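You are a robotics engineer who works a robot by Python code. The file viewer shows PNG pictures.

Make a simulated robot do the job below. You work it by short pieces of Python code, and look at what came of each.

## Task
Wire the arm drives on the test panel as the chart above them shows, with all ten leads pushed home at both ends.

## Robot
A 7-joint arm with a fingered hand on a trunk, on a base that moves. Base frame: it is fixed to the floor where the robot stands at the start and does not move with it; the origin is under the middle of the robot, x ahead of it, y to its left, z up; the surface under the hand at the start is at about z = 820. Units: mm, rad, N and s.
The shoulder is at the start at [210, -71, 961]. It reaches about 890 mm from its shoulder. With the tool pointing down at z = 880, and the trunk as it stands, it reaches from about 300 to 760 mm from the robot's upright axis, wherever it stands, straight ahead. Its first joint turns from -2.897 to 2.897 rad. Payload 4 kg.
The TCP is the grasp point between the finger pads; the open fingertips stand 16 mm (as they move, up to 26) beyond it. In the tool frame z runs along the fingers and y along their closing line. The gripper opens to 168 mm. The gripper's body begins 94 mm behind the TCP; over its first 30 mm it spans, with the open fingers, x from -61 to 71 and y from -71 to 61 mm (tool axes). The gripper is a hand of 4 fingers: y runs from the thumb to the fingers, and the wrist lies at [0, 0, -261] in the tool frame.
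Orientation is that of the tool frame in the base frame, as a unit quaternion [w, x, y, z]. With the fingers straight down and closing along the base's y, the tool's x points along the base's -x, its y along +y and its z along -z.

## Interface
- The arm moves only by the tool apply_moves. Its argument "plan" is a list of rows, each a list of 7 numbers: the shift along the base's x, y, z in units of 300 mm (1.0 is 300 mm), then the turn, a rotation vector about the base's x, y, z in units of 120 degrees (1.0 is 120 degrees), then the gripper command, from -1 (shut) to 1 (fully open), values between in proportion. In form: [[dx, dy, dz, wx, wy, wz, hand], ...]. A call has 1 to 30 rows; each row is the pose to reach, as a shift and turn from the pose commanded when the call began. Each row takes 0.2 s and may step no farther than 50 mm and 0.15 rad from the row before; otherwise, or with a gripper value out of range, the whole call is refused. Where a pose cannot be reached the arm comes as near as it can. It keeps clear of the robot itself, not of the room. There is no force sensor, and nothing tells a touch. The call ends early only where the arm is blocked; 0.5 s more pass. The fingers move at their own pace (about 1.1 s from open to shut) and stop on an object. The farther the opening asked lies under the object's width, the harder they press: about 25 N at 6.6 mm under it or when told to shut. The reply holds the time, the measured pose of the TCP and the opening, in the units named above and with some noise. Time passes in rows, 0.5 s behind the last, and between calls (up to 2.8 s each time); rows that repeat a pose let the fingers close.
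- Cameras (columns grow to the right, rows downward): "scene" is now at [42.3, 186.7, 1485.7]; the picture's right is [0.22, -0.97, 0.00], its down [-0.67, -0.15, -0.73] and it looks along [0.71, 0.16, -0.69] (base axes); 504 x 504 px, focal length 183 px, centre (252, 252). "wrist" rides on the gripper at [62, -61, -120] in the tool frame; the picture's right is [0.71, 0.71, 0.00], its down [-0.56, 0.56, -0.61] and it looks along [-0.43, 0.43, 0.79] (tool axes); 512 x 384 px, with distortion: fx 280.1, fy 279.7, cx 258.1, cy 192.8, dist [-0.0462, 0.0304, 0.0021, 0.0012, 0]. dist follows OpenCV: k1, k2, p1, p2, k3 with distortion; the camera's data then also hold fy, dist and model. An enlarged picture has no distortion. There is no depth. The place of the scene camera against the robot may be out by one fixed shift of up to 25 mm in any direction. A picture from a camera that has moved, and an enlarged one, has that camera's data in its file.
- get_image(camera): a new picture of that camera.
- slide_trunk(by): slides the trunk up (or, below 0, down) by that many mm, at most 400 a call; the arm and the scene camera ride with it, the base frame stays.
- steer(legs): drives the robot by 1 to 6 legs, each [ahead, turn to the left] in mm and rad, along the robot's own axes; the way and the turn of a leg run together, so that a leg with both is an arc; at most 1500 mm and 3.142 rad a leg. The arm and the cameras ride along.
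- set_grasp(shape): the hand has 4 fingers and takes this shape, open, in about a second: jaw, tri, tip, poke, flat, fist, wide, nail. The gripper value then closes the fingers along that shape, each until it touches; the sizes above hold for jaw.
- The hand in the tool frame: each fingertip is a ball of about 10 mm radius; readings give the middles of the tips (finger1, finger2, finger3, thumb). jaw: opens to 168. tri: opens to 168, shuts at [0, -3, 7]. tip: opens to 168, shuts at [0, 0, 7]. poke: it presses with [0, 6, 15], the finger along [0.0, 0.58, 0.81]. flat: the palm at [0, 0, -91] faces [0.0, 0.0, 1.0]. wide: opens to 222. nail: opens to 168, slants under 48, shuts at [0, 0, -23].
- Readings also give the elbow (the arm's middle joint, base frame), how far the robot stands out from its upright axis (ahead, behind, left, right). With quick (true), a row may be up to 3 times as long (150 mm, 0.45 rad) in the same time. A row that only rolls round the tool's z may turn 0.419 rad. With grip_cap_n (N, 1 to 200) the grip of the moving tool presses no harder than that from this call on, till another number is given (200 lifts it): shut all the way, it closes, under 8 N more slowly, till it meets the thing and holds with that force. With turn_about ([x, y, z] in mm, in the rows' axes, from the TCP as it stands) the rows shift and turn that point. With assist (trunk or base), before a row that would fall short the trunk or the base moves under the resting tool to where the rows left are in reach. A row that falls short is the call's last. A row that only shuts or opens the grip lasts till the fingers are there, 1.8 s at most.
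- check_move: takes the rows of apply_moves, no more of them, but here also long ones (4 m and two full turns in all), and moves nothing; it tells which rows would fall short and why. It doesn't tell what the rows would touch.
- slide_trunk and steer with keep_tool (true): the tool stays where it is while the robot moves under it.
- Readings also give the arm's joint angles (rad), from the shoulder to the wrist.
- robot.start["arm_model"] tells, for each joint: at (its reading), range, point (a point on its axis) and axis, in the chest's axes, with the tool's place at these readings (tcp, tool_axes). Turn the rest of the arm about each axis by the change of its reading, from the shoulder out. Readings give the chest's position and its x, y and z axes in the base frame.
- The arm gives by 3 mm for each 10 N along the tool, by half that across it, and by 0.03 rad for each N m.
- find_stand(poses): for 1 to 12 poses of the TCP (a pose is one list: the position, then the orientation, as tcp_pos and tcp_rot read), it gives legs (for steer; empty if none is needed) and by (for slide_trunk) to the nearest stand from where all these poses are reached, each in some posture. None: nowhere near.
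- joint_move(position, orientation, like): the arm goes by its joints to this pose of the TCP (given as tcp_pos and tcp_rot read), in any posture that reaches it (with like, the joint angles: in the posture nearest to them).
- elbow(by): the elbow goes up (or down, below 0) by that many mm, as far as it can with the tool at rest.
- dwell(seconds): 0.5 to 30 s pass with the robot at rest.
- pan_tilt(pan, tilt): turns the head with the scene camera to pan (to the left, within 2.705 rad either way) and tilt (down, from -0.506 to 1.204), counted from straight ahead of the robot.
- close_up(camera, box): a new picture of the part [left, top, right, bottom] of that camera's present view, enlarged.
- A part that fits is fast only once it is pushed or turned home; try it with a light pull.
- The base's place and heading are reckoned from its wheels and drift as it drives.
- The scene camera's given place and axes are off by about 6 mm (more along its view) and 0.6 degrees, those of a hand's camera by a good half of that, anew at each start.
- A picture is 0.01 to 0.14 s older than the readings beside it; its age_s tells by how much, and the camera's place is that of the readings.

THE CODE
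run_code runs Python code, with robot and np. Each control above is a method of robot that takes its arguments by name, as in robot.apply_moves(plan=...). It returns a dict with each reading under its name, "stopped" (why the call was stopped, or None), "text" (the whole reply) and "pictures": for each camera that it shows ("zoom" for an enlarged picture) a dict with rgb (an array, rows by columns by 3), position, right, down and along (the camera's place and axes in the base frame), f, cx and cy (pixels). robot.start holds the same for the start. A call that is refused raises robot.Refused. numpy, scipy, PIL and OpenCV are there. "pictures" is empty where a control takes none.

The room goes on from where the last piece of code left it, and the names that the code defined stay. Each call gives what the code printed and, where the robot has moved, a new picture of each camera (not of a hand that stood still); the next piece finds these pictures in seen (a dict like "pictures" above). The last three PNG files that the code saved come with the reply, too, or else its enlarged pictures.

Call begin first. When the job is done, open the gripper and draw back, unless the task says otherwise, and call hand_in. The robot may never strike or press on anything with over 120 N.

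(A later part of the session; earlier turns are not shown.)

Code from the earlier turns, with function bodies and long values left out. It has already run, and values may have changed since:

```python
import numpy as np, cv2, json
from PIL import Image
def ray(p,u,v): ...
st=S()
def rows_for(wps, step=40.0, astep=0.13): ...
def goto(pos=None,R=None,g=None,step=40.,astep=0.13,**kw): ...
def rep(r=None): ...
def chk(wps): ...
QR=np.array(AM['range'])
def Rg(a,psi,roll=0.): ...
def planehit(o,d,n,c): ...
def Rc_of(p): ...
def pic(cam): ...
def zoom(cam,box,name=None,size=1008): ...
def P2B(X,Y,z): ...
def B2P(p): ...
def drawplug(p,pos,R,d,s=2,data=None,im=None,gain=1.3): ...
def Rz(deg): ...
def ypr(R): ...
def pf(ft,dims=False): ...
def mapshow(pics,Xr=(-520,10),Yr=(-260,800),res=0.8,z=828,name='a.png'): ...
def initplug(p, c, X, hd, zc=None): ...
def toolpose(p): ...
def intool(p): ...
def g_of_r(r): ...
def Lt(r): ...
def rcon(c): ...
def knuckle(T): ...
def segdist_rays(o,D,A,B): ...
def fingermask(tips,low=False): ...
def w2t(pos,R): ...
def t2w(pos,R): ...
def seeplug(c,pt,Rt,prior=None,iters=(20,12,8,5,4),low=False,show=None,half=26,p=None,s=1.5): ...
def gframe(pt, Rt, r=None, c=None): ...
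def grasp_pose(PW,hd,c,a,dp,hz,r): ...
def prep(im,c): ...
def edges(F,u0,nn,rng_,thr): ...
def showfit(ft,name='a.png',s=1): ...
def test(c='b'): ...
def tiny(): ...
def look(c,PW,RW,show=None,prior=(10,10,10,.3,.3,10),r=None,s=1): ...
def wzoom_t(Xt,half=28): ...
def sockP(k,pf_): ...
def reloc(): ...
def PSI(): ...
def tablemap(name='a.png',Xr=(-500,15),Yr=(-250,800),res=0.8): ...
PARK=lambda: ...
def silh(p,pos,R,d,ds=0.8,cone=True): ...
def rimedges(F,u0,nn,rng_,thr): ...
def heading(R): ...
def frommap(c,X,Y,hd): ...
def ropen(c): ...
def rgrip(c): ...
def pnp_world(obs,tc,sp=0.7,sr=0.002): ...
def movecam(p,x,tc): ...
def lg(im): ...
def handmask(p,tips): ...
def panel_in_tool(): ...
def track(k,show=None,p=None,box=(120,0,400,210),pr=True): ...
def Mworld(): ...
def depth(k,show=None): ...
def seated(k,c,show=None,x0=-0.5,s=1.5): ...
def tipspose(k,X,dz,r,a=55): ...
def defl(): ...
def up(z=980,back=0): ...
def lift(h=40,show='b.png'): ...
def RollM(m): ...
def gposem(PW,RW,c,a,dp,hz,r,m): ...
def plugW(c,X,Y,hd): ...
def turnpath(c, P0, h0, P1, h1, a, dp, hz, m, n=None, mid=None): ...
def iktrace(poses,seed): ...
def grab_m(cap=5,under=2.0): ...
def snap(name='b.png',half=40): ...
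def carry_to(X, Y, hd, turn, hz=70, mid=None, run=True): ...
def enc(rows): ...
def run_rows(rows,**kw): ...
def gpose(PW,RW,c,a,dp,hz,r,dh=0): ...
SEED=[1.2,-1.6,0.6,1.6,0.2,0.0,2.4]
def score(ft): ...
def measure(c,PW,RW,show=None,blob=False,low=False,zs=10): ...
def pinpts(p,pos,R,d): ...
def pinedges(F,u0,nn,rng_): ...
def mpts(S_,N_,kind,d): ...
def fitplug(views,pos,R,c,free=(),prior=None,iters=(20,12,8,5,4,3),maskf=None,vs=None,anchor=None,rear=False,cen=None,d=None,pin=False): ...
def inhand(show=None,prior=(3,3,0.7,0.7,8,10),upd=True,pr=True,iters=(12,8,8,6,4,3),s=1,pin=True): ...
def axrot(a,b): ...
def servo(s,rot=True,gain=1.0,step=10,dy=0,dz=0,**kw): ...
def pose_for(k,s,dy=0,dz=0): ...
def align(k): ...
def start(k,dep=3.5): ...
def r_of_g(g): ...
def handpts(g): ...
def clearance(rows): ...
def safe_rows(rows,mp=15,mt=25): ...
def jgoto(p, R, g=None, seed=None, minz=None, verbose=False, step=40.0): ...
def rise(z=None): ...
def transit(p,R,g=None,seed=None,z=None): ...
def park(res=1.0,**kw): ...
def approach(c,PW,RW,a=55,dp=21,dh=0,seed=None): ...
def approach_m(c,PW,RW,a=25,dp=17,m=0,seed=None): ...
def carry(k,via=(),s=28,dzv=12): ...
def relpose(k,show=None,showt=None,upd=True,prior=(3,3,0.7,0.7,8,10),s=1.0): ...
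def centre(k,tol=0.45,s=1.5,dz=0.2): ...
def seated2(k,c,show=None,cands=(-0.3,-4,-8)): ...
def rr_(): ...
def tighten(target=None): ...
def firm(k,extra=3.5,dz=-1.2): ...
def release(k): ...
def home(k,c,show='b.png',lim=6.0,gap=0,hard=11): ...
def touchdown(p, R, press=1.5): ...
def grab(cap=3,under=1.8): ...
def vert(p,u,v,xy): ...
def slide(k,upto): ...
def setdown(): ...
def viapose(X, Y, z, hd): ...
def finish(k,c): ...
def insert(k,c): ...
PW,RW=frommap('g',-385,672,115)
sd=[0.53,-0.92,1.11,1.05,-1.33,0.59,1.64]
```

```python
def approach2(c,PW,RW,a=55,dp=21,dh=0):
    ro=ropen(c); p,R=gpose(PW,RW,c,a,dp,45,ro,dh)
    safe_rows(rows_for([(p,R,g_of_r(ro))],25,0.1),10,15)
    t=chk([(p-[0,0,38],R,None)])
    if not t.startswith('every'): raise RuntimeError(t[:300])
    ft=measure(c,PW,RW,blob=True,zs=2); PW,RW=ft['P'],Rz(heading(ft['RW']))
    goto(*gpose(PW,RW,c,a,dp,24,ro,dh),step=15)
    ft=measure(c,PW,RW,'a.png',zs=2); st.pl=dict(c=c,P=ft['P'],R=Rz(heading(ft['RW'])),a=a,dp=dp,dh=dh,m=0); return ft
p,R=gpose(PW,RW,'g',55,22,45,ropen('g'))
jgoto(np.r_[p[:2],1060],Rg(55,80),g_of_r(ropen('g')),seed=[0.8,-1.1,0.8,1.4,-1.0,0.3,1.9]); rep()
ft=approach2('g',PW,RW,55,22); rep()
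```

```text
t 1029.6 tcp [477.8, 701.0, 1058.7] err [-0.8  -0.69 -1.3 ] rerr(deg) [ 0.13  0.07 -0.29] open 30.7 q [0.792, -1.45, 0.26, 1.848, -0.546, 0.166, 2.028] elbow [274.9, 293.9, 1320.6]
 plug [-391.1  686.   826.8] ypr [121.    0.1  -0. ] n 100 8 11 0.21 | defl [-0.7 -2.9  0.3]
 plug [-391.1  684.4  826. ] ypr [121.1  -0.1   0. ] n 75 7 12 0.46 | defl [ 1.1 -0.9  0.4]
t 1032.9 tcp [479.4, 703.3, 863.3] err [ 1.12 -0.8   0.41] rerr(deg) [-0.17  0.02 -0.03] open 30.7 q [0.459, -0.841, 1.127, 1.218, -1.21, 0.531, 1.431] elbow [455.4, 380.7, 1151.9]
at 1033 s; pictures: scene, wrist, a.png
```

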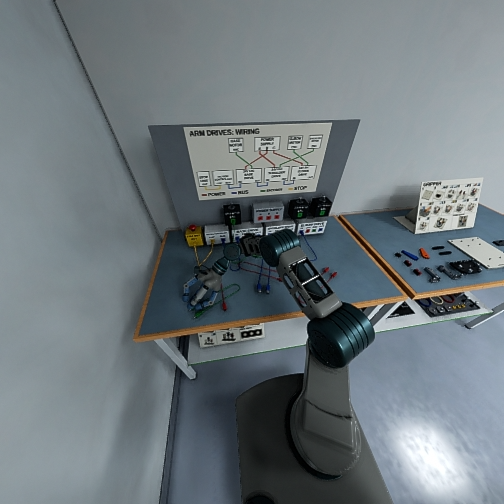

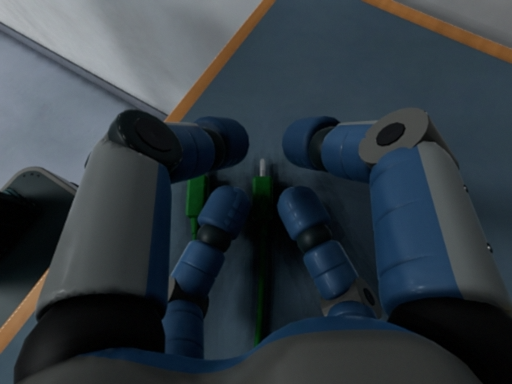

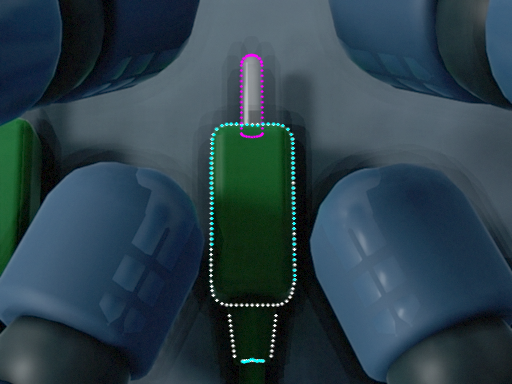

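```python
ft=grab(); ft=lift(40,'b.png'); goto(None,None,None,grip_cap_n=8); st.last=robot.dwell(seconds=0.7); ft=inhand('b.png'); rep()
```

```text
touchdown at -1.5, give 1.4
 shut: 24.4 [18.5 19.9 19.7 18. ] defl [ 0.8 -1.3  0.5]
 in hand: pinch [-22.4  -0.3   4.1] tilt,yaw,roll [55.  -0.7  2.4] | tip [-398.6  696.9  825.3] ypr [120.4  -0.    2.4] n 54 11 4 25 0.24 | defl [ 0.8 -1.3  0.5]
 in hand: pinch [-22.4  -0.3   4.7] tilt,yaw,roll [53.7 -0.4 -0.1] | tip [-398.8  697.1  865.4] ypr [120.7  -1.3  -0.1] n 69 11 4 18 0.34 | defl [-0.  -1.6 -0.2]
  (weak fit: pitch kept)
 in hand: pinch [-22.5  -0.4   4.9] tilt,yaw,roll [53.5 -0.3  0.2] | tip [-399.   697.6  865.8] ypr [120.8  -1.5   0.2] n 26 10 0 6 0.58 | defl [ 0.  -1.3 -0.3]
t 1043.3 tcp [478.5, 701.3, 884.0] err [ 0.1  -1.32 -0.31] rerr(deg) [-0.17  0.02 -0.16] open 22.2 q [0.452, -0.826, 1.07, 1.248, -1.229, 0.546, 1.459] elbow [452.4, 379.1, 1171.1]
at 1043 s; pictures: scene, wrist, a.png, b.png
```

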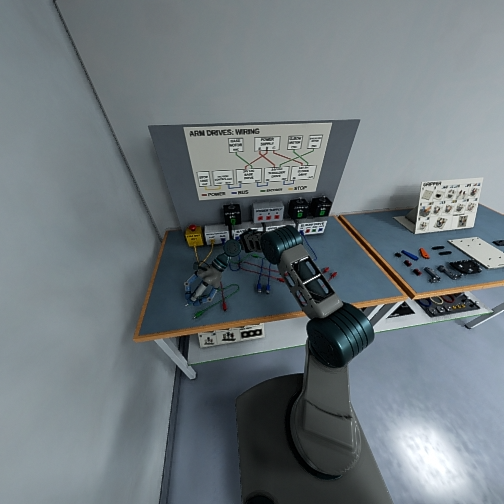

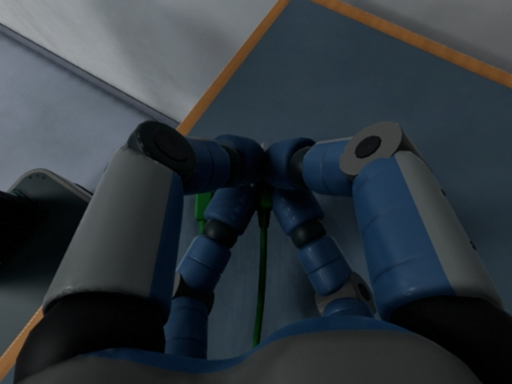

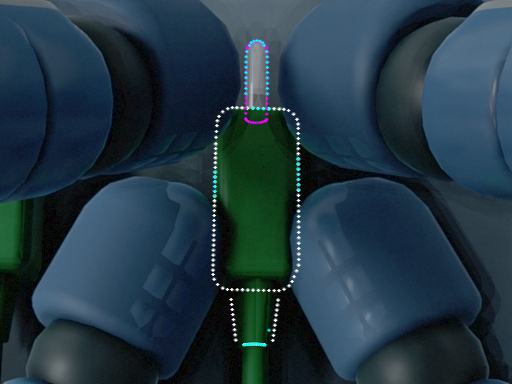

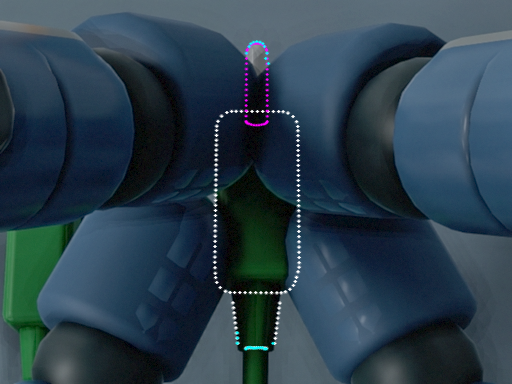

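```python
wps=[(P2B(-370,640,980),Rg(58,100),None),(P2B(-340,520,1080),Rg(70,70),None),(P2B(-330,390,1160),Rg(85,45),None),(P2B(-330,370,1230),Rg(95,38),None)]
print(iktrace([(w[0],w[1]) for w in wps],st.last['joint angles']).round(2))
safe_rows(rows_for(wps,14,0.06)); rep()
def scenezoom(box,name='a.png',n=2):
    x0,y0,x1,y1=box; w=(x1-x0)//n; out=[]
    for j in range(n):
        out.append(np.hstack([cv2.resize(zoom('scene',[x0+i*w,y0+j*w,x0+(i+1)*w,y0+(j+1)*w])['rgb'],(504,504)) for i in range(n)]))
    Image.fromarray(np.vstack(out)).save(name)
scenezoom([160,160,330,330])
```

```text
[[ 0.73 -1.1   0.63  1.7  -1.    0.24  1.6   0.  ]
 [ 1.05 -1.22  0.22  2.11 -0.91 -0.11  1.74  0.  ]
 [ 1.28 -1.25 -0.04  2.38 -0.87 -0.45  1.79  0.  ]
 [ 1.27 -1.28 -0.2   2.41 -0.74 -0.6   1.94  0.  ]]
t 1052.5 tcp [551.3, 409.2, 1230.6] err [1.12 1.   0.6 ] rerr(deg) [ 0.04 -0.02  0.06] open 22.2 q [1.354, -1.386, -0.14, 2.361, -0.723, -0.614, 1.943] elbow [115.8, 174.3, 1340.7]
at 1053 s; pictures: scene, wrist, a.png
```

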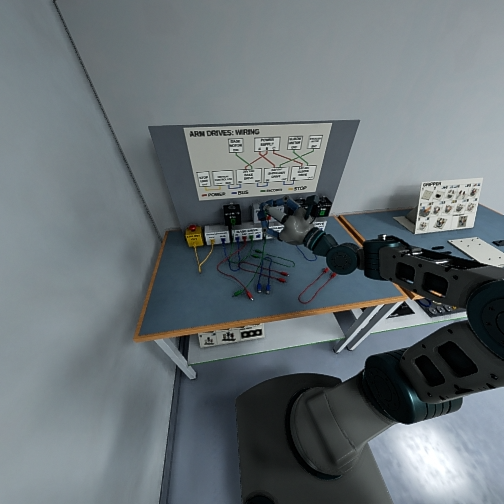

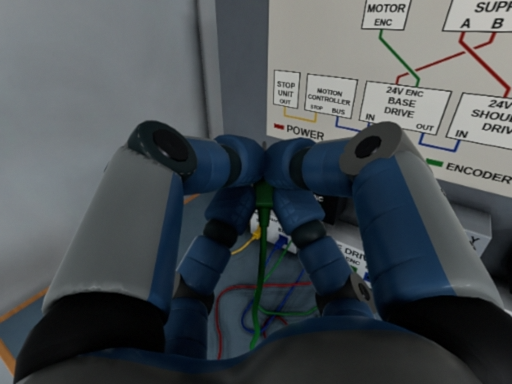

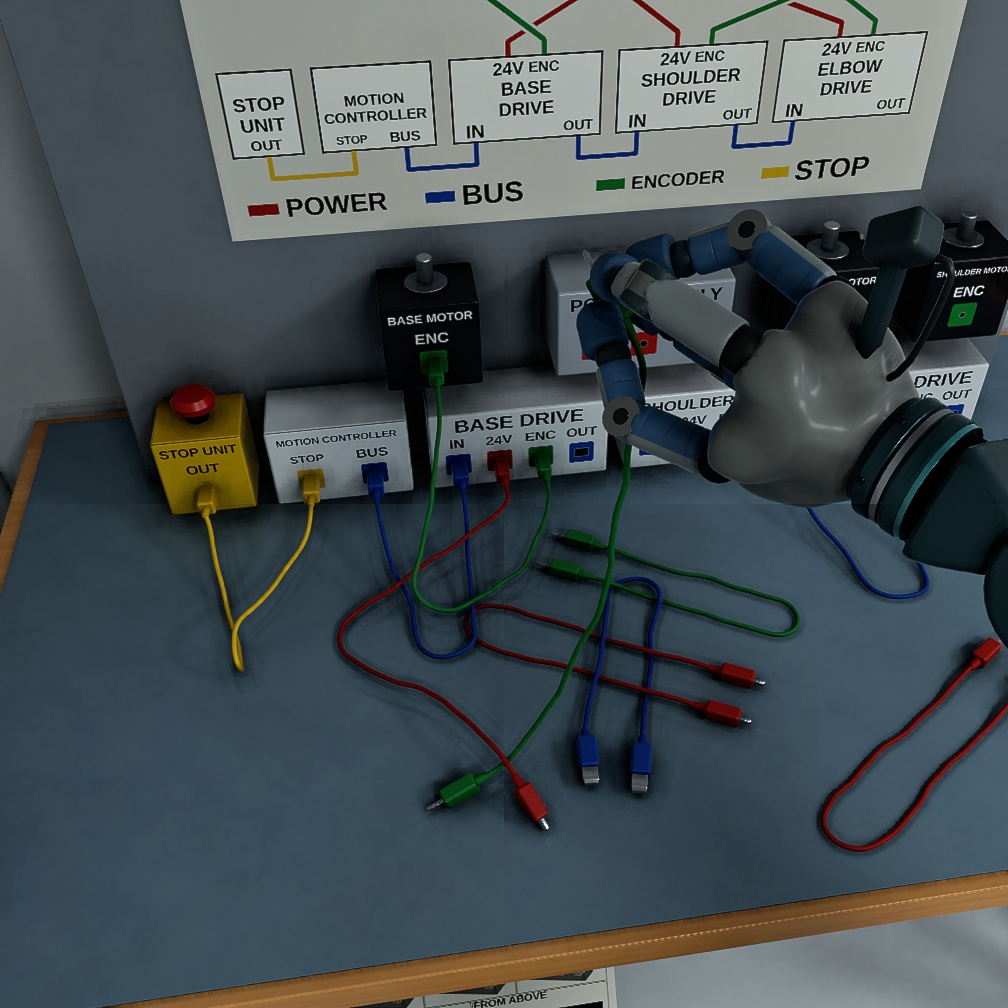

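```python
wps=[(P2B(-335,460,1280),Rg(100,42),None),(P2B(-335,500,1385),Rg(105,45),None)]
print(iktrace([(w[0],w[1]) for w in wps],st.last['joint angles']).round(2))
safe_rows(rows_for(wps,10,0.05)); st.last=robot.dwell(seconds=1); rep()
scenezoom([160,160,330,330])
```

```text
[[ 1.19 -1.64 -0.21  2.29 -0.27 -0.66  2.22  0.  ]
 [ 1.08 -1.66 -0.25  2.02 -0.15 -0.46  2.33  0.  ]]
t 1058.6 tcp [538.5, 537.6, 1383.2] err [ 2.14  0.04 -1.8 ] rerr(deg) [ 0.05 -0.12 -0.06] open 22.2 q [0.969, -1.559, -0.319, 2.08, -0.143, -0.452, 2.327] elbow [138.6, 178.8, 1336.2]
at 1059 s; pictures: scene, wrist, a.png
```

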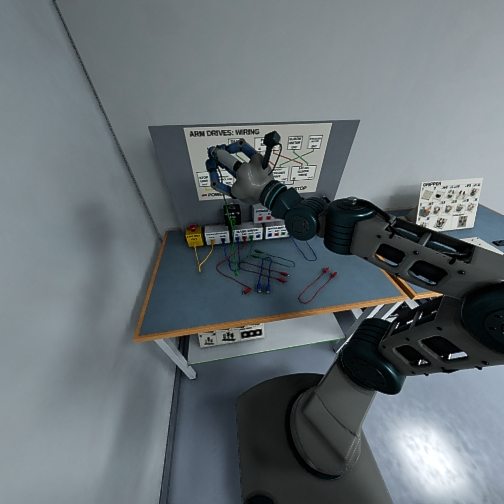

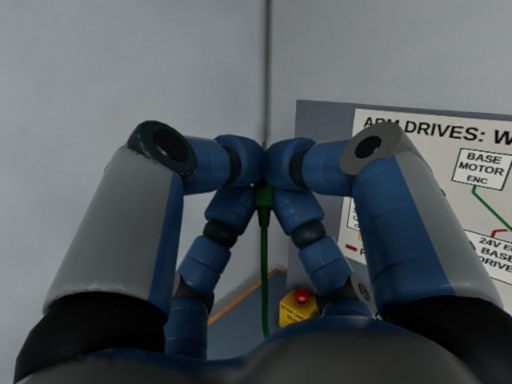

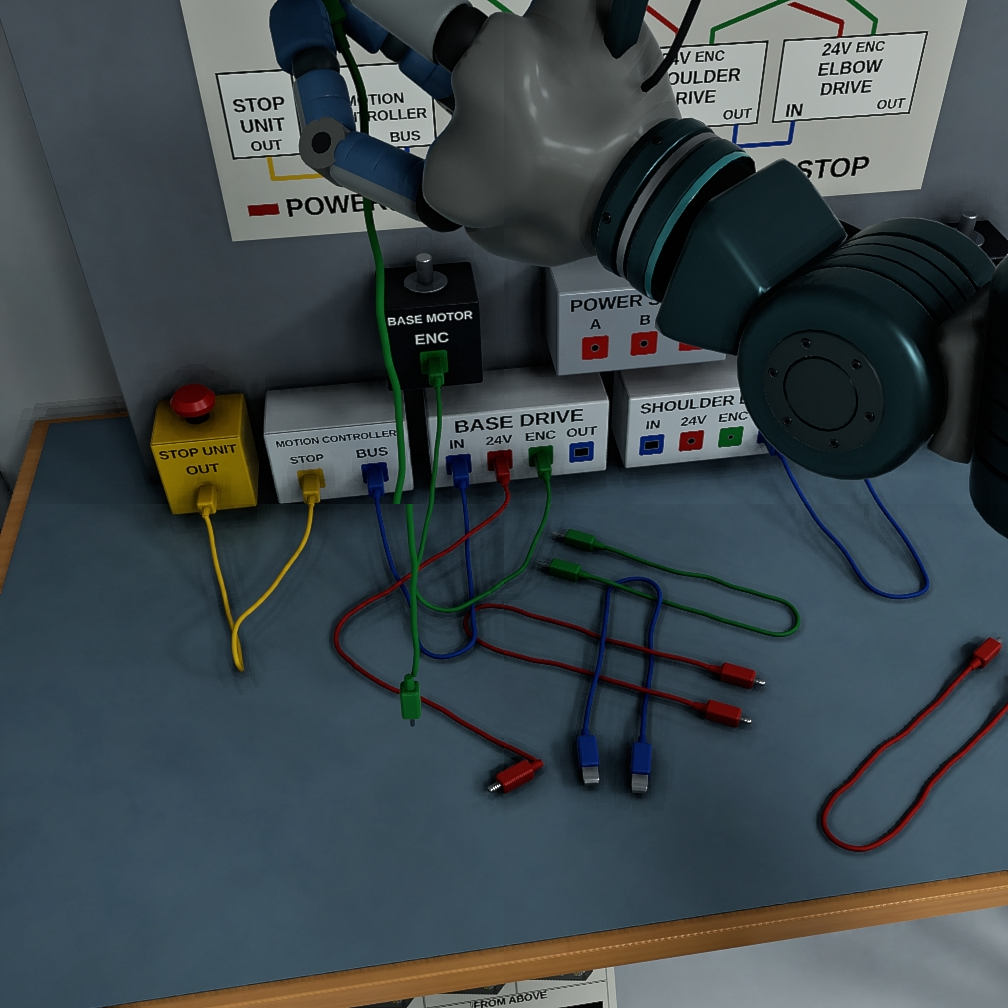

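```python
wps=[(P2B(-290,330,1385),Rg(105,28),None),(P2B(-260,100,1380),Rg(105,10),None),(P2B(-200,-80,1360),Rg(105,0),None),(P2B(-100,-160,1335),Rg(105,-5),None)]
print(iktrace([(w[0],w[1]) for w in wps],st.last['joint angles']).round(2))
safe_rows(rows_for(wps,14,0.05)); st.last=robot.dwell(seconds=3); rep()
scenezoom([260,140,400,280])
```

```text
[[ 1.23 -1.36 -0.3   2.07 -0.32 -0.45  2.29  0.  ]
 [ 1.49 -1.05 -0.04  1.84 -0.61 -0.45  2.22  0.  ]
 [ 1.43 -0.72  0.39  1.35 -0.68 -0.4   2.24  0.  ]
 [ 1.09 -0.35  0.83  0.72 -0.59 -0.25  2.37  0.01]]
t 1077.3 tcp [815.4, -105.6, 1334.8] err [-0.26 -0.65 -0.2 ] rerr(deg) [0.01 0.32 0.04] open 22.2 q [1.086, -0.337, 0.822, 0.733, -0.597, -0.243, 2.365] elbow [326.7, 57.7, 1226.1]
at 1078 s; pictures: scene, wrist, a.png
```

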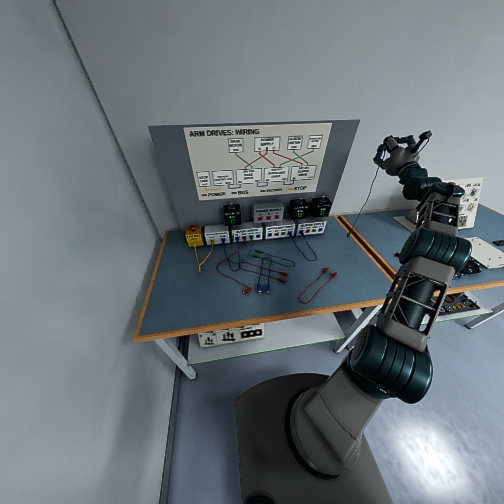

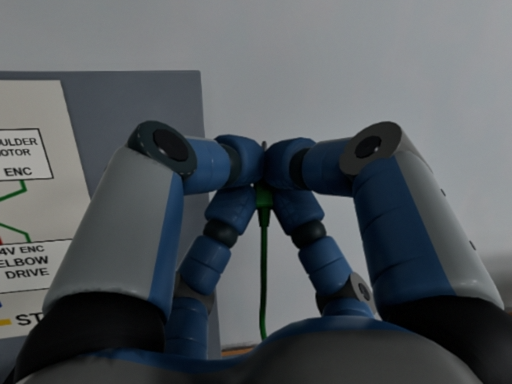

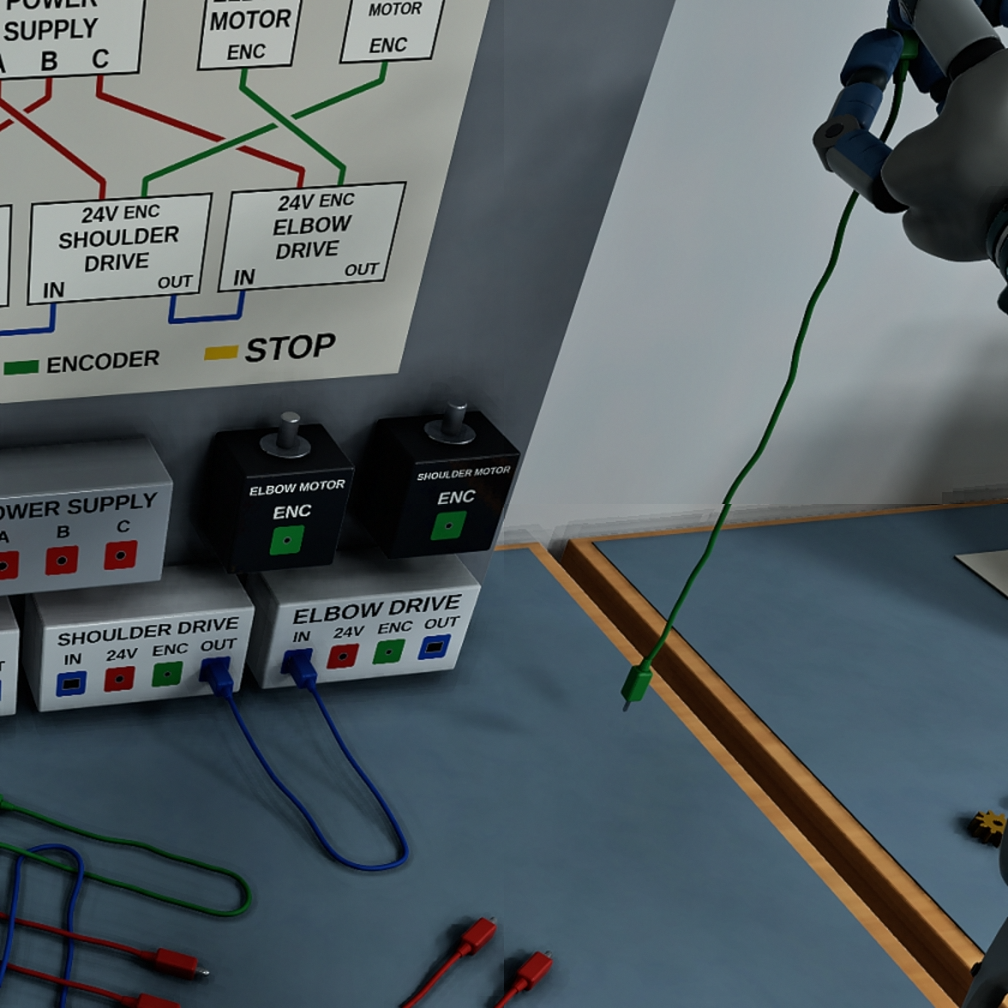

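```python
full=pic('scene'); print(B2P(planehit(*ray(full,347.1,238.3),np.array([0,0,1.]),863)))
st.last=robot.dwell(seconds=3)
wps=[(P2B(-85,-165,1305),Rg(105,-5),None,6),(P2B(-85,-165,1291),Rg(105,-5),None,4),(P2B(-130,-165,1272),Rg(104,-5),None,8),(P2B(-185,-163,1225),Rg(100,-5),None,10),(P2B(-225,-150,1160),Rg(92,-8),None,10)]
print(iktrace([(w[0],w[1]) for w in wps],st.last['joint angles']).round(2))
safe_rows(rows_for(wps,10,0.05)); rep()
scenezoom([280,180,400,300])
```

```text
[-102.67 -164.23  863.  ]
[[ 1.06 -0.32  0.91  0.69 -0.6  -0.28  2.34  0.  ]
 [ 1.08 -0.34  0.91  0.73 -0.6  -0.32  2.31  0.  ]
 [ 1.24 -0.48  0.77  1.04 -0.66 -0.44  2.21  0.  ]
 [ 1.41 -0.6   0.68  1.32 -0.76 -0.5   2.06  0.  ]
 [ 1.5  -0.71  0.57  1.62 -0.71 -0.53  1.97  0.  ]]
t 1089.9 tcp [690.9, -103.9, 1160.9] err [ 0.63 -0.43  0.9 ] rerr(deg) [ 0.09 -0.09 -0.32] open 22.2 q [1.511, -0.723, 0.572, 1.613, -0.696, -0.534, 1.979] elbow [218.6, 57.1, 1277.5]
at 1090 s; pictures: scene, wrist, a.png
```

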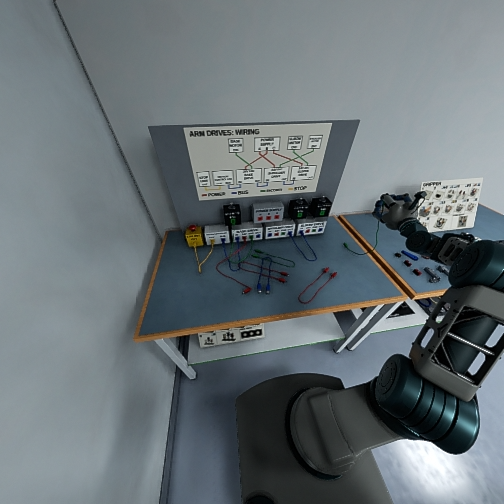

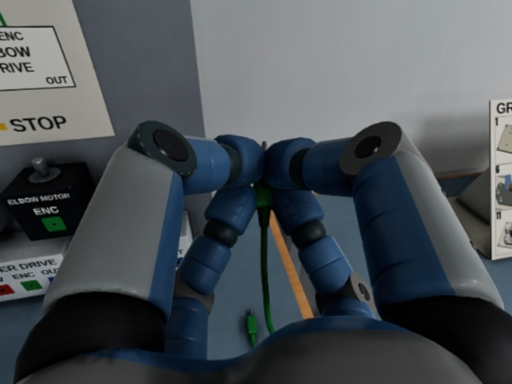

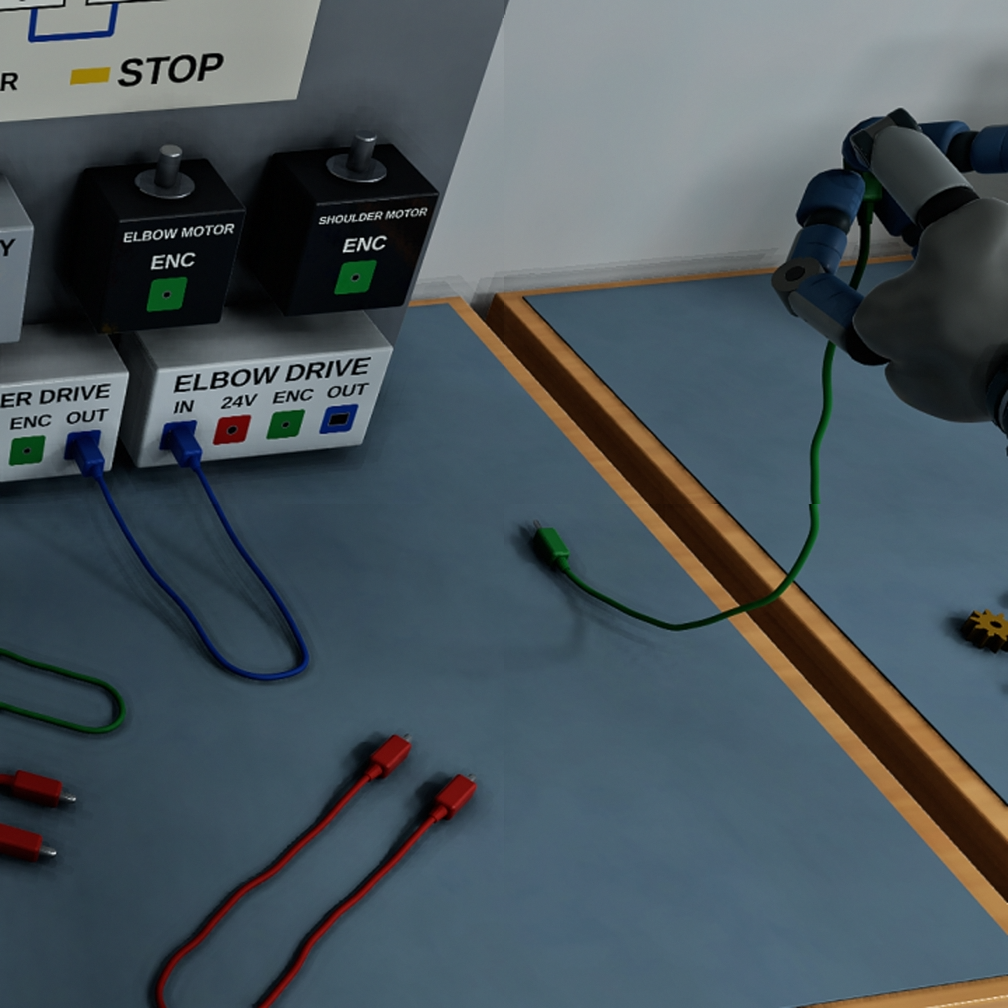

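```python
wps=[(P2B(-255,-115,1085),Rg(80,-5),None,12),(P2B(-235,-60,1000),Rg(65,0),None,12),(P2B(-150,-20,925),Rg(55,PSI()),None,12)]
safe_rows(rows_for(wps,12,0.05)); goto(None,None,None,grip_cap_n=3); st.last=robot.dwell(seconds=1.2); print(rr_()); ft=inhand('b.png')
scenezoom([280,180,400,300])
```

```text
[17.42 20.1  20.5  17.81]
 in hand: pinch [-22.9  -0.2   4.5] tilt,yaw,roll [52.8 -0.5 -0.4] | tip [-116.2  -20.2  906.6] ypr [-0.5 -2.2 -0.4] n 64 9 5 23 0.37 | defl [ 0.3 -0.4 -2.3]
at 1101 s; pictures: scene, wrist, b.png, a.png
```

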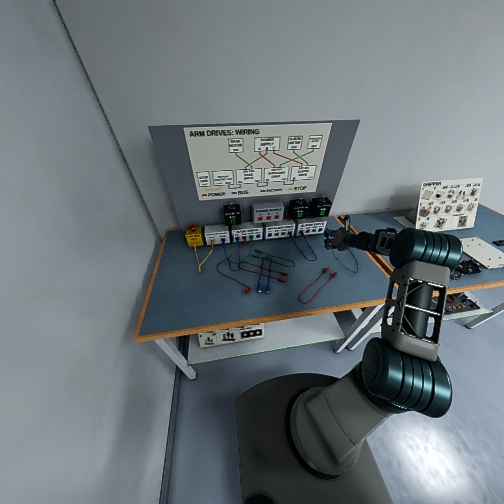

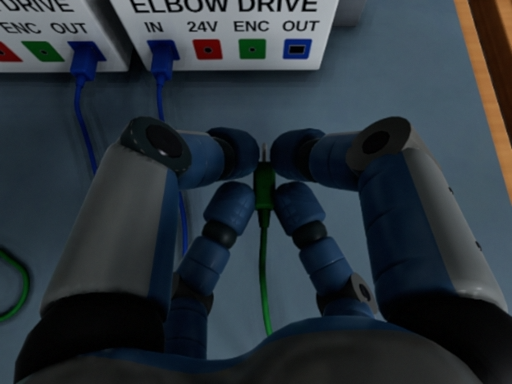

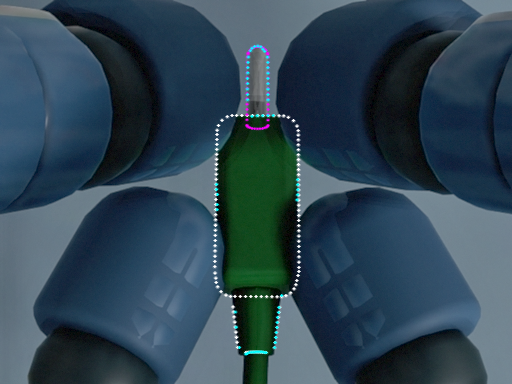

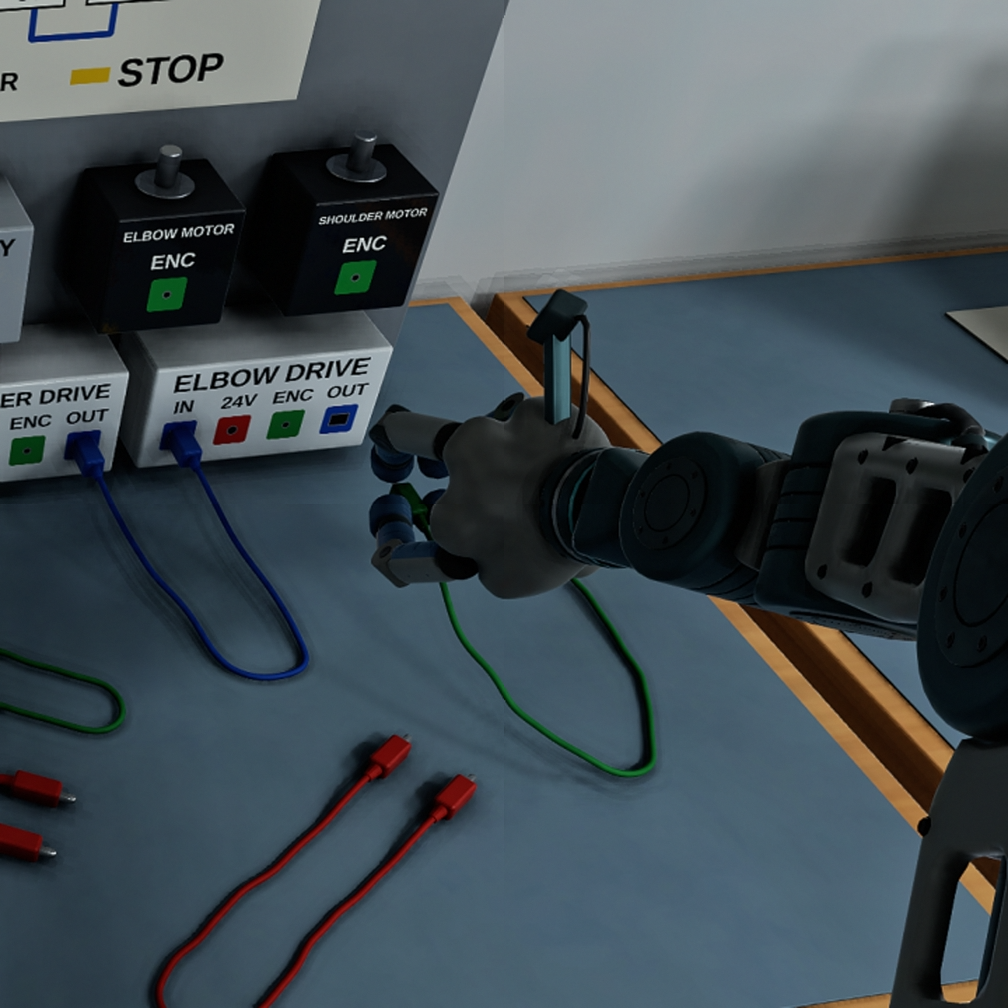

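```python
k='E_ENC'; r=carry(k); r=align(k); print(centre(k))
```

```text
tip-hole [-27.85   0.03   0.08] ypr [ 0.3 -0.4 -0.2] | pinch [-22.9  -0.2   4.7] n 65 11 5 25 0.43 | panel 252 defl [ 0.4 -0.4 -0.1]
 tip-hole [-10.16   0.85   0.68] ypr [ 0.3  0.1 -0.9] | pinch [-22.9  -0.3   4.6] n 61 11 5 23 0.37 | panel 198 defl [0.7 0.  1.3]
  (weak fit: pitch kept)
 tip-hole [-4.98 -0.73 -0.64] ypr [ 0.3  0.2 -1.7] | pinch [-22.9  -0.4   4.7] n 54 11 5 15 0.27 | panel 161 defl [-0.3 -0.6 -0.8]
 tip-hole [-1.86  0.71  1.4 ] ypr [ 0.5 -2.1 -0.8] | pinch [-22.9  -0.3   4.7] n 54 11 3 12 0.43 | panel 132 defl [-0.6 -0.7  1.2]
  (weak fit: pitch kept)
 tip-hole [-1.85  0.49 -0.39] ypr [ 0.5 -1.9 -1. ] | pinch [-22.9  -0.3   5. ] n 51 10 5 9 0.46 | panel 137 defl [-0.3  0.  -1.2]
 tip-hole [-0.94 -0.41 -0.59] ypr [ 0.6 -1.2 -1.1] | pinch [-22.9  -0.3   4.7] n 59 11 5 12 0.34 | panel 127 defl [ 1.  -1.4 -0.6]
  (weak fit: pitch kept)
 tip-hole [-0.99 -0.79 -0.07] ypr [ 0.5 -1.  -0.7] | pinch [-22.9  -0.3   5. ] n 52 10 5 12 0.35 | panel 127 defl [-0.  -1.6 -0.9]
  (weak fit: pitch kept)
 tip-hole [-0.69  0.31 -0.4 ] ypr [ 0.6 -1.  -0.8] | pinch [-22.9  -0.3   5.1] n 55 10 5 11 0.31 | panel 123 defl [ 0.9 -0.7 -1.2]
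  (weak fit: pitch kept)
 tip-hole [-0.62  0.23  0.34] ypr [ 0.6 -1.  -0.9] | pinch [-22.9  -0.3   5.1] n 54 11 5 9 0.25 | panel 120 defl [ 0.3 -0.4 -0.9]
False
at 1142 s; pictures: scene, wrist, c.png
```

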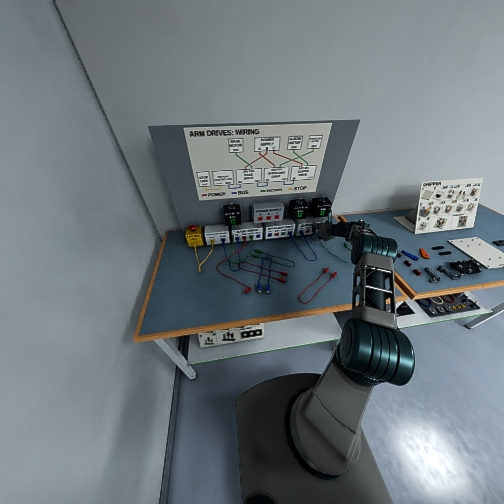

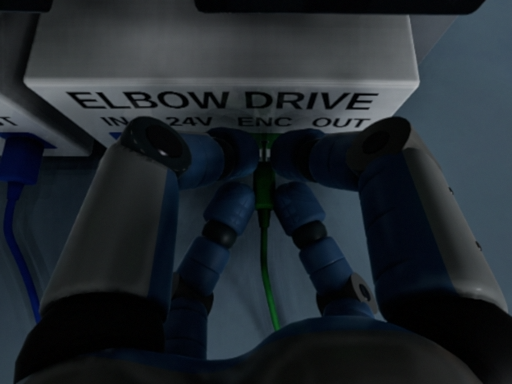

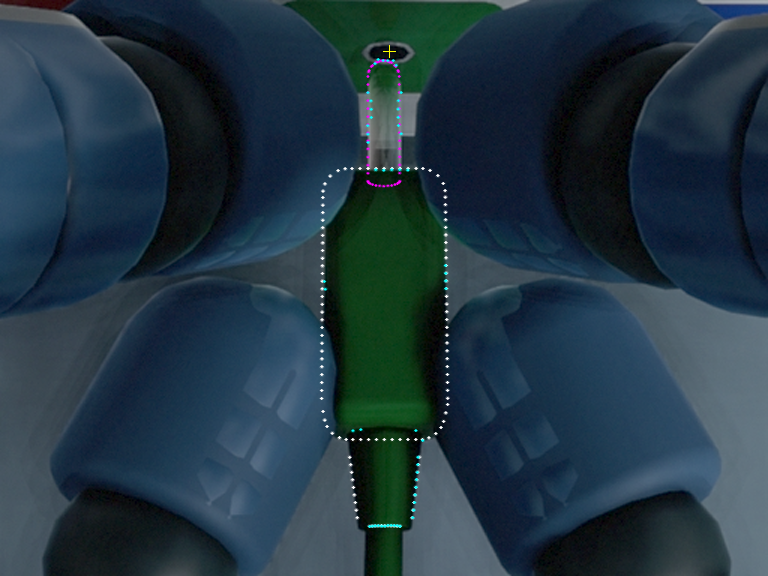

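```python
insert(k,'g')
```

```text
(weak fit: pitch kept)
 tip-hole [3.03 0.38 0.27] ypr [ 1.8 -0.9 -0.7] | pinch [-22.6  -0.4   5.3] n 39 11 3 3 0.38 | panel 75 defl [-1.2 -1.4 -0.3]
 firm: 22.1 [ 8.8 17.2 18.  10.9] defl [-0.7 -0.   0.5]
  push [(3.0, [-1.8, -0.2, -1.0]), (6.0, [-1.4, -1.8, -0.9]), (9.0, [-4.3, -1.4, 0.0]), (12.0, [-5.4, -1.0, -0.9]), (15.0, [-4.1, -1.2, -2.1]), (15.5, [-4.5, -1.2, -2.1])] advance 12.1 of 11.0
 open: 33.6 [26.4 25.8 25.6 25.6]
 seated E_ENC : gap -0.26 [-0.2 -0.4] ypr [ 0.9 -2.4 -1. ] n 85 11 0.38 panel 85
 home: (defl,advance-gap) [(-1.9, 4.1), (0.2, 8.4), (-1.9, 8.5), (-4.2, 8.4), (-4.4, 10.4), (-6.4, 10.6)] [-7.9 -2.   1.8]
 seated E_ENC : gap -0.57 [-0.1 -0.3] ypr [-0.1 -1.4 -1. ] n 83 11 0.24 panel 63
final gap E_ENC -0.57
at 1176 s; pictures: scene, wrist, a.png, b.png
```

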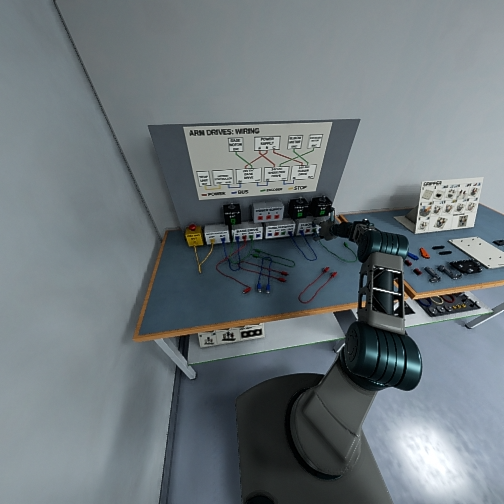

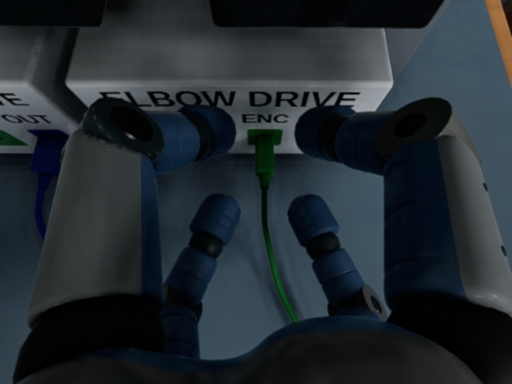

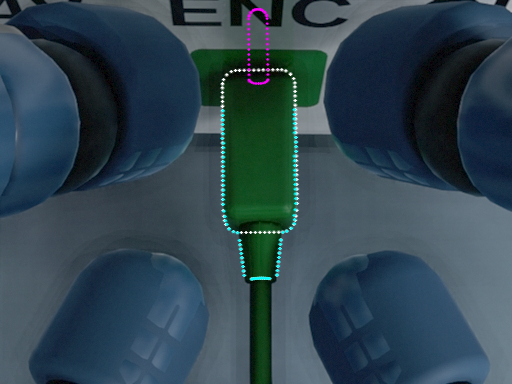

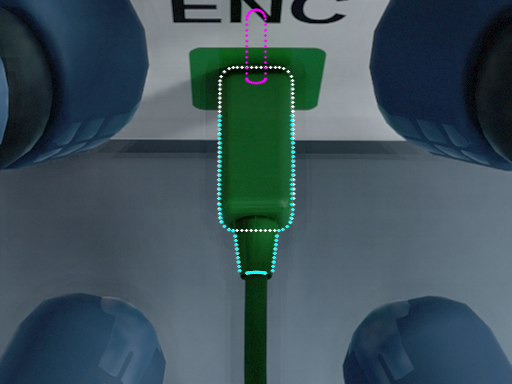

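```python
park(1.0); print(st.last['chest position'])
```

```text
[12.6, 333.4, 1073.4]
at 1180 s; pictures: scene, wrist, a.png
```

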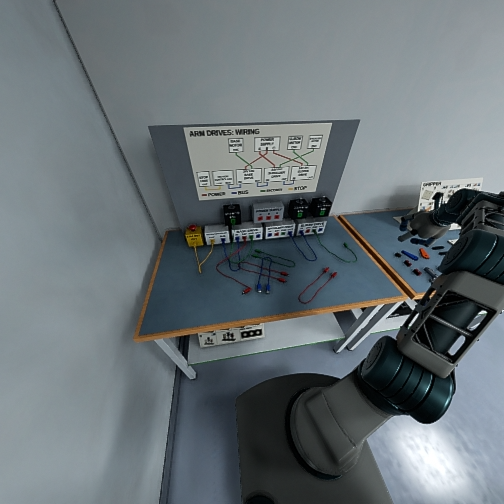

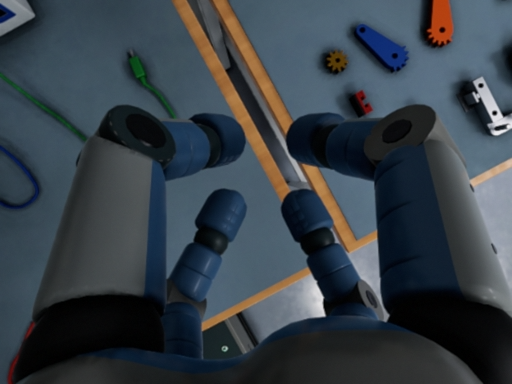

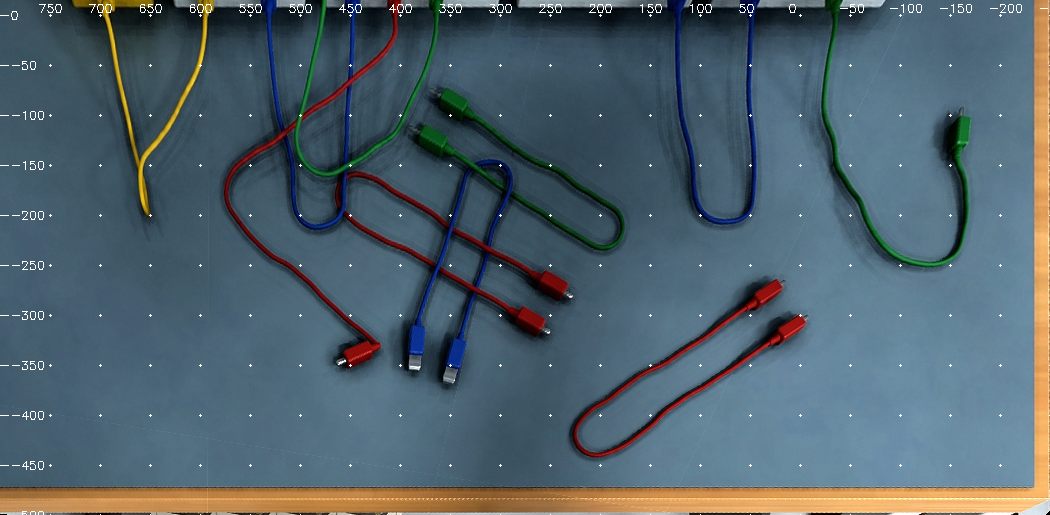

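```python
PW,RW=frommap('r',-280,32,-53)
print(iktrace([gpose(PW,RW,'r',55,22,45,26),gpose(PW,RW,'r',55,22,10,26)],SEED).round(2))
ft=approach('r',PW,RW,a=55,dp=22); rep()
```

```text
map: front at [-270.48   22.75  826.54] heading -55.6 n 113 / 121 0.45
[[ 2.02 -2.22  1.11  1.09  0.89  0.27  2.95  0.01]
 [ 2.08 -2.26  1.24  0.97  0.88  0.26  2.95  0.  ]]
 plug [-269.5   24.4  826.8] ypr [-56.4   0.1  -0. ] n 102 9 15 0.31 | defl [-2.2 -2.  -0.7]
 plug [-270.1   23.   826.5] ypr [-56.3  -0.7   0.9] n 108 11 15 0.25 | defl [-0.8 -0.9 -0.2]
t 1185.0 tcp [622.1, 81.2, 862.7] err [-0.73 -0.95 -0.16] rerr(deg) [ 0.34 -0.05  0.09] open 31.8 q [-0.197, 0.585, 0.616, 2.264, 0.553, -0.534, 3.03] elbow [405.8, 321.7, 1267.9]
at 1185 s; pictures: scene, wrist, a.png
```

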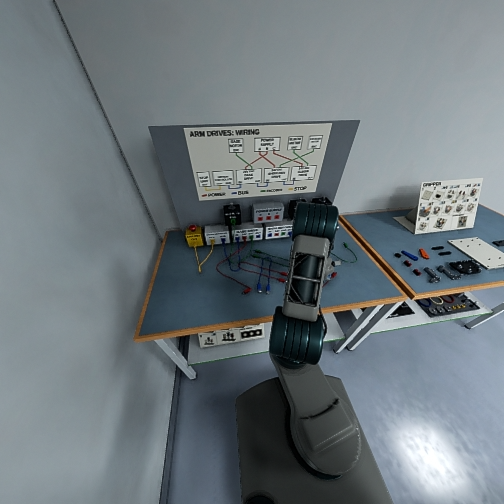

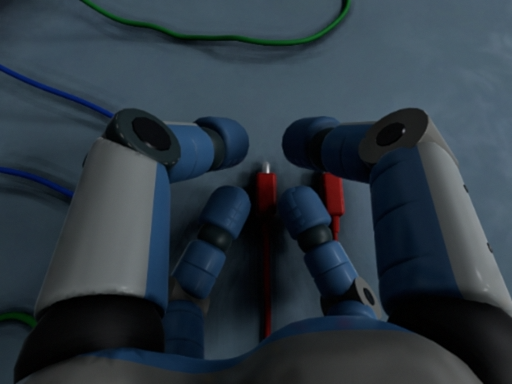

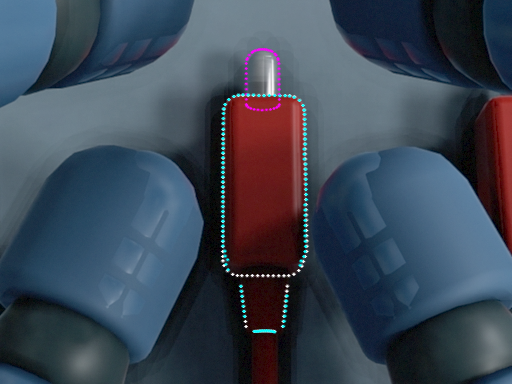

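```python
p,R=gpose(st.pl['P'],st.pl['R'],'r',55,22,7,ropen('r')); t=chk([(p,R,None)]); print(t[:200])
if t.startswith('every'):
    ft=grab(); ft=lift(40,'b.png'); rep()
```

```text
every row is in reach
fingertips at the last pose, as now bent (base frame): [[617.0, 56.0, 857.0], [606.0, 72.0, 827.0], [634.0, 94.0, 827.0], [646.0, 78.0, 856.0]]
 touchdown at -1.5, give 2.9
 shut: 22.4 [17.7 19.7 20.  17.8] defl [-1.3 -1.4 -0.2]
 in hand: pinch [-22.   -0.    4.6] tilt,yaw,roll [54.9  1.4  3.2] | tip [-263.6   15.5  826.8] ypr [-55.   -0.1   3.2] n 48 11 4 11 0.33 | defl [-1.3 -1.4 -0.2]
 in hand: pinch [-22.1   0.2   5. ] tilt,yaw,roll [54.   1.4  5.7] | tip [-263.5   15.3  867. ] ypr [-55.   -1.    5.6] n 50 8 3 12 0.28 | defl [-1.5 -1.8  0.6]
t 1191.6 tcp [620.8, 78.8, 886.7] err [-1.41 -1.86  0.59] rerr(deg) [ 0.34 -0.05 -0.01] open 22.4 q [-0.361, 0.85, 0.557, 2.194, 0.442, -0.466, 2.864] elbow [376.5, 337.1, 1281.8]
at 1192 s; pictures: scene, wrist, a.png, b.png
```

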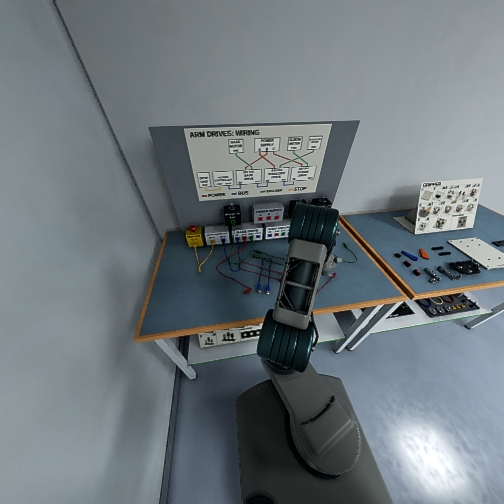

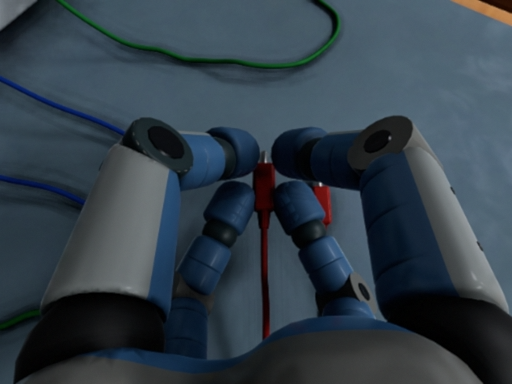

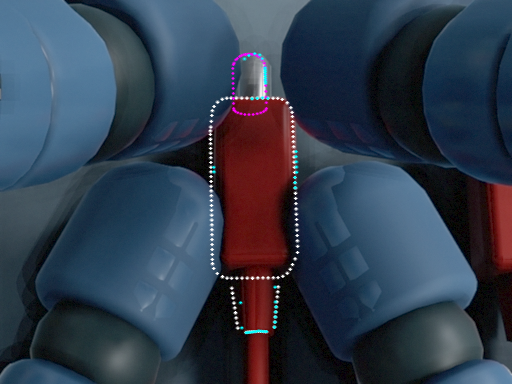

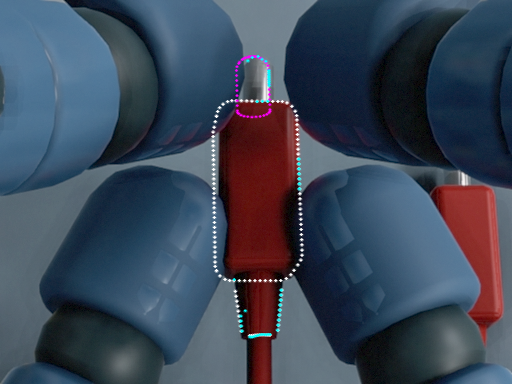

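```python
goto(None,None,None,grip_cap_n=8); st.last=robot.dwell(seconds=0.7)
wps=[(P2B(-285,35,980),Rg(60,-25),None),(P2B(-280,25,1130),Rg(78,-8),None),(P2B(-260,10,1280),Rg(98,0),None),(P2B(-240,0,1365),Rg(105,0),None),(P2B(-95,-85,1340),Rg(105,-2),None)]
print(iktrace([(w[0],w[1]) for w in wps],st.last['joint angles']).round(2))
safe_rows(rows_for(wps,14,0.05)); st.last=robot.dwell(seconds=5); rep()
scenezoom([280,160,400,280])
```

```text
[[ 0.1   0.83  0.1   2.52 -0.41 -0.45  1.94  0.01]
 [ 0.45  0.77 -0.07  2.46 -1.03 -0.23  1.66  0.  ]
 [ 0.55  0.68  0.02  2.13 -1.3  -0.33  1.8   0.  ]
 [ 0.52  0.64  0.03  1.86 -1.2  -0.4   2.05  0.  ]
 [ 0.52  0.36  0.6   1.12 -0.82 -0.36  2.25  0.  ]]
t 1209.8 tcp [815.8, -31.3, 1340.3] err [ 0.25 -1.52  0.3 ] rerr(deg) [ 0.04  0.13 -0.12] open 22.0 q [0.436, 0.471, 0.625, 1.061, -0.84, -0.339, 2.267] elbow [348.7, 140.8, 1266.4]
at 1210 s; pictures: scene, wrist, a.png
```

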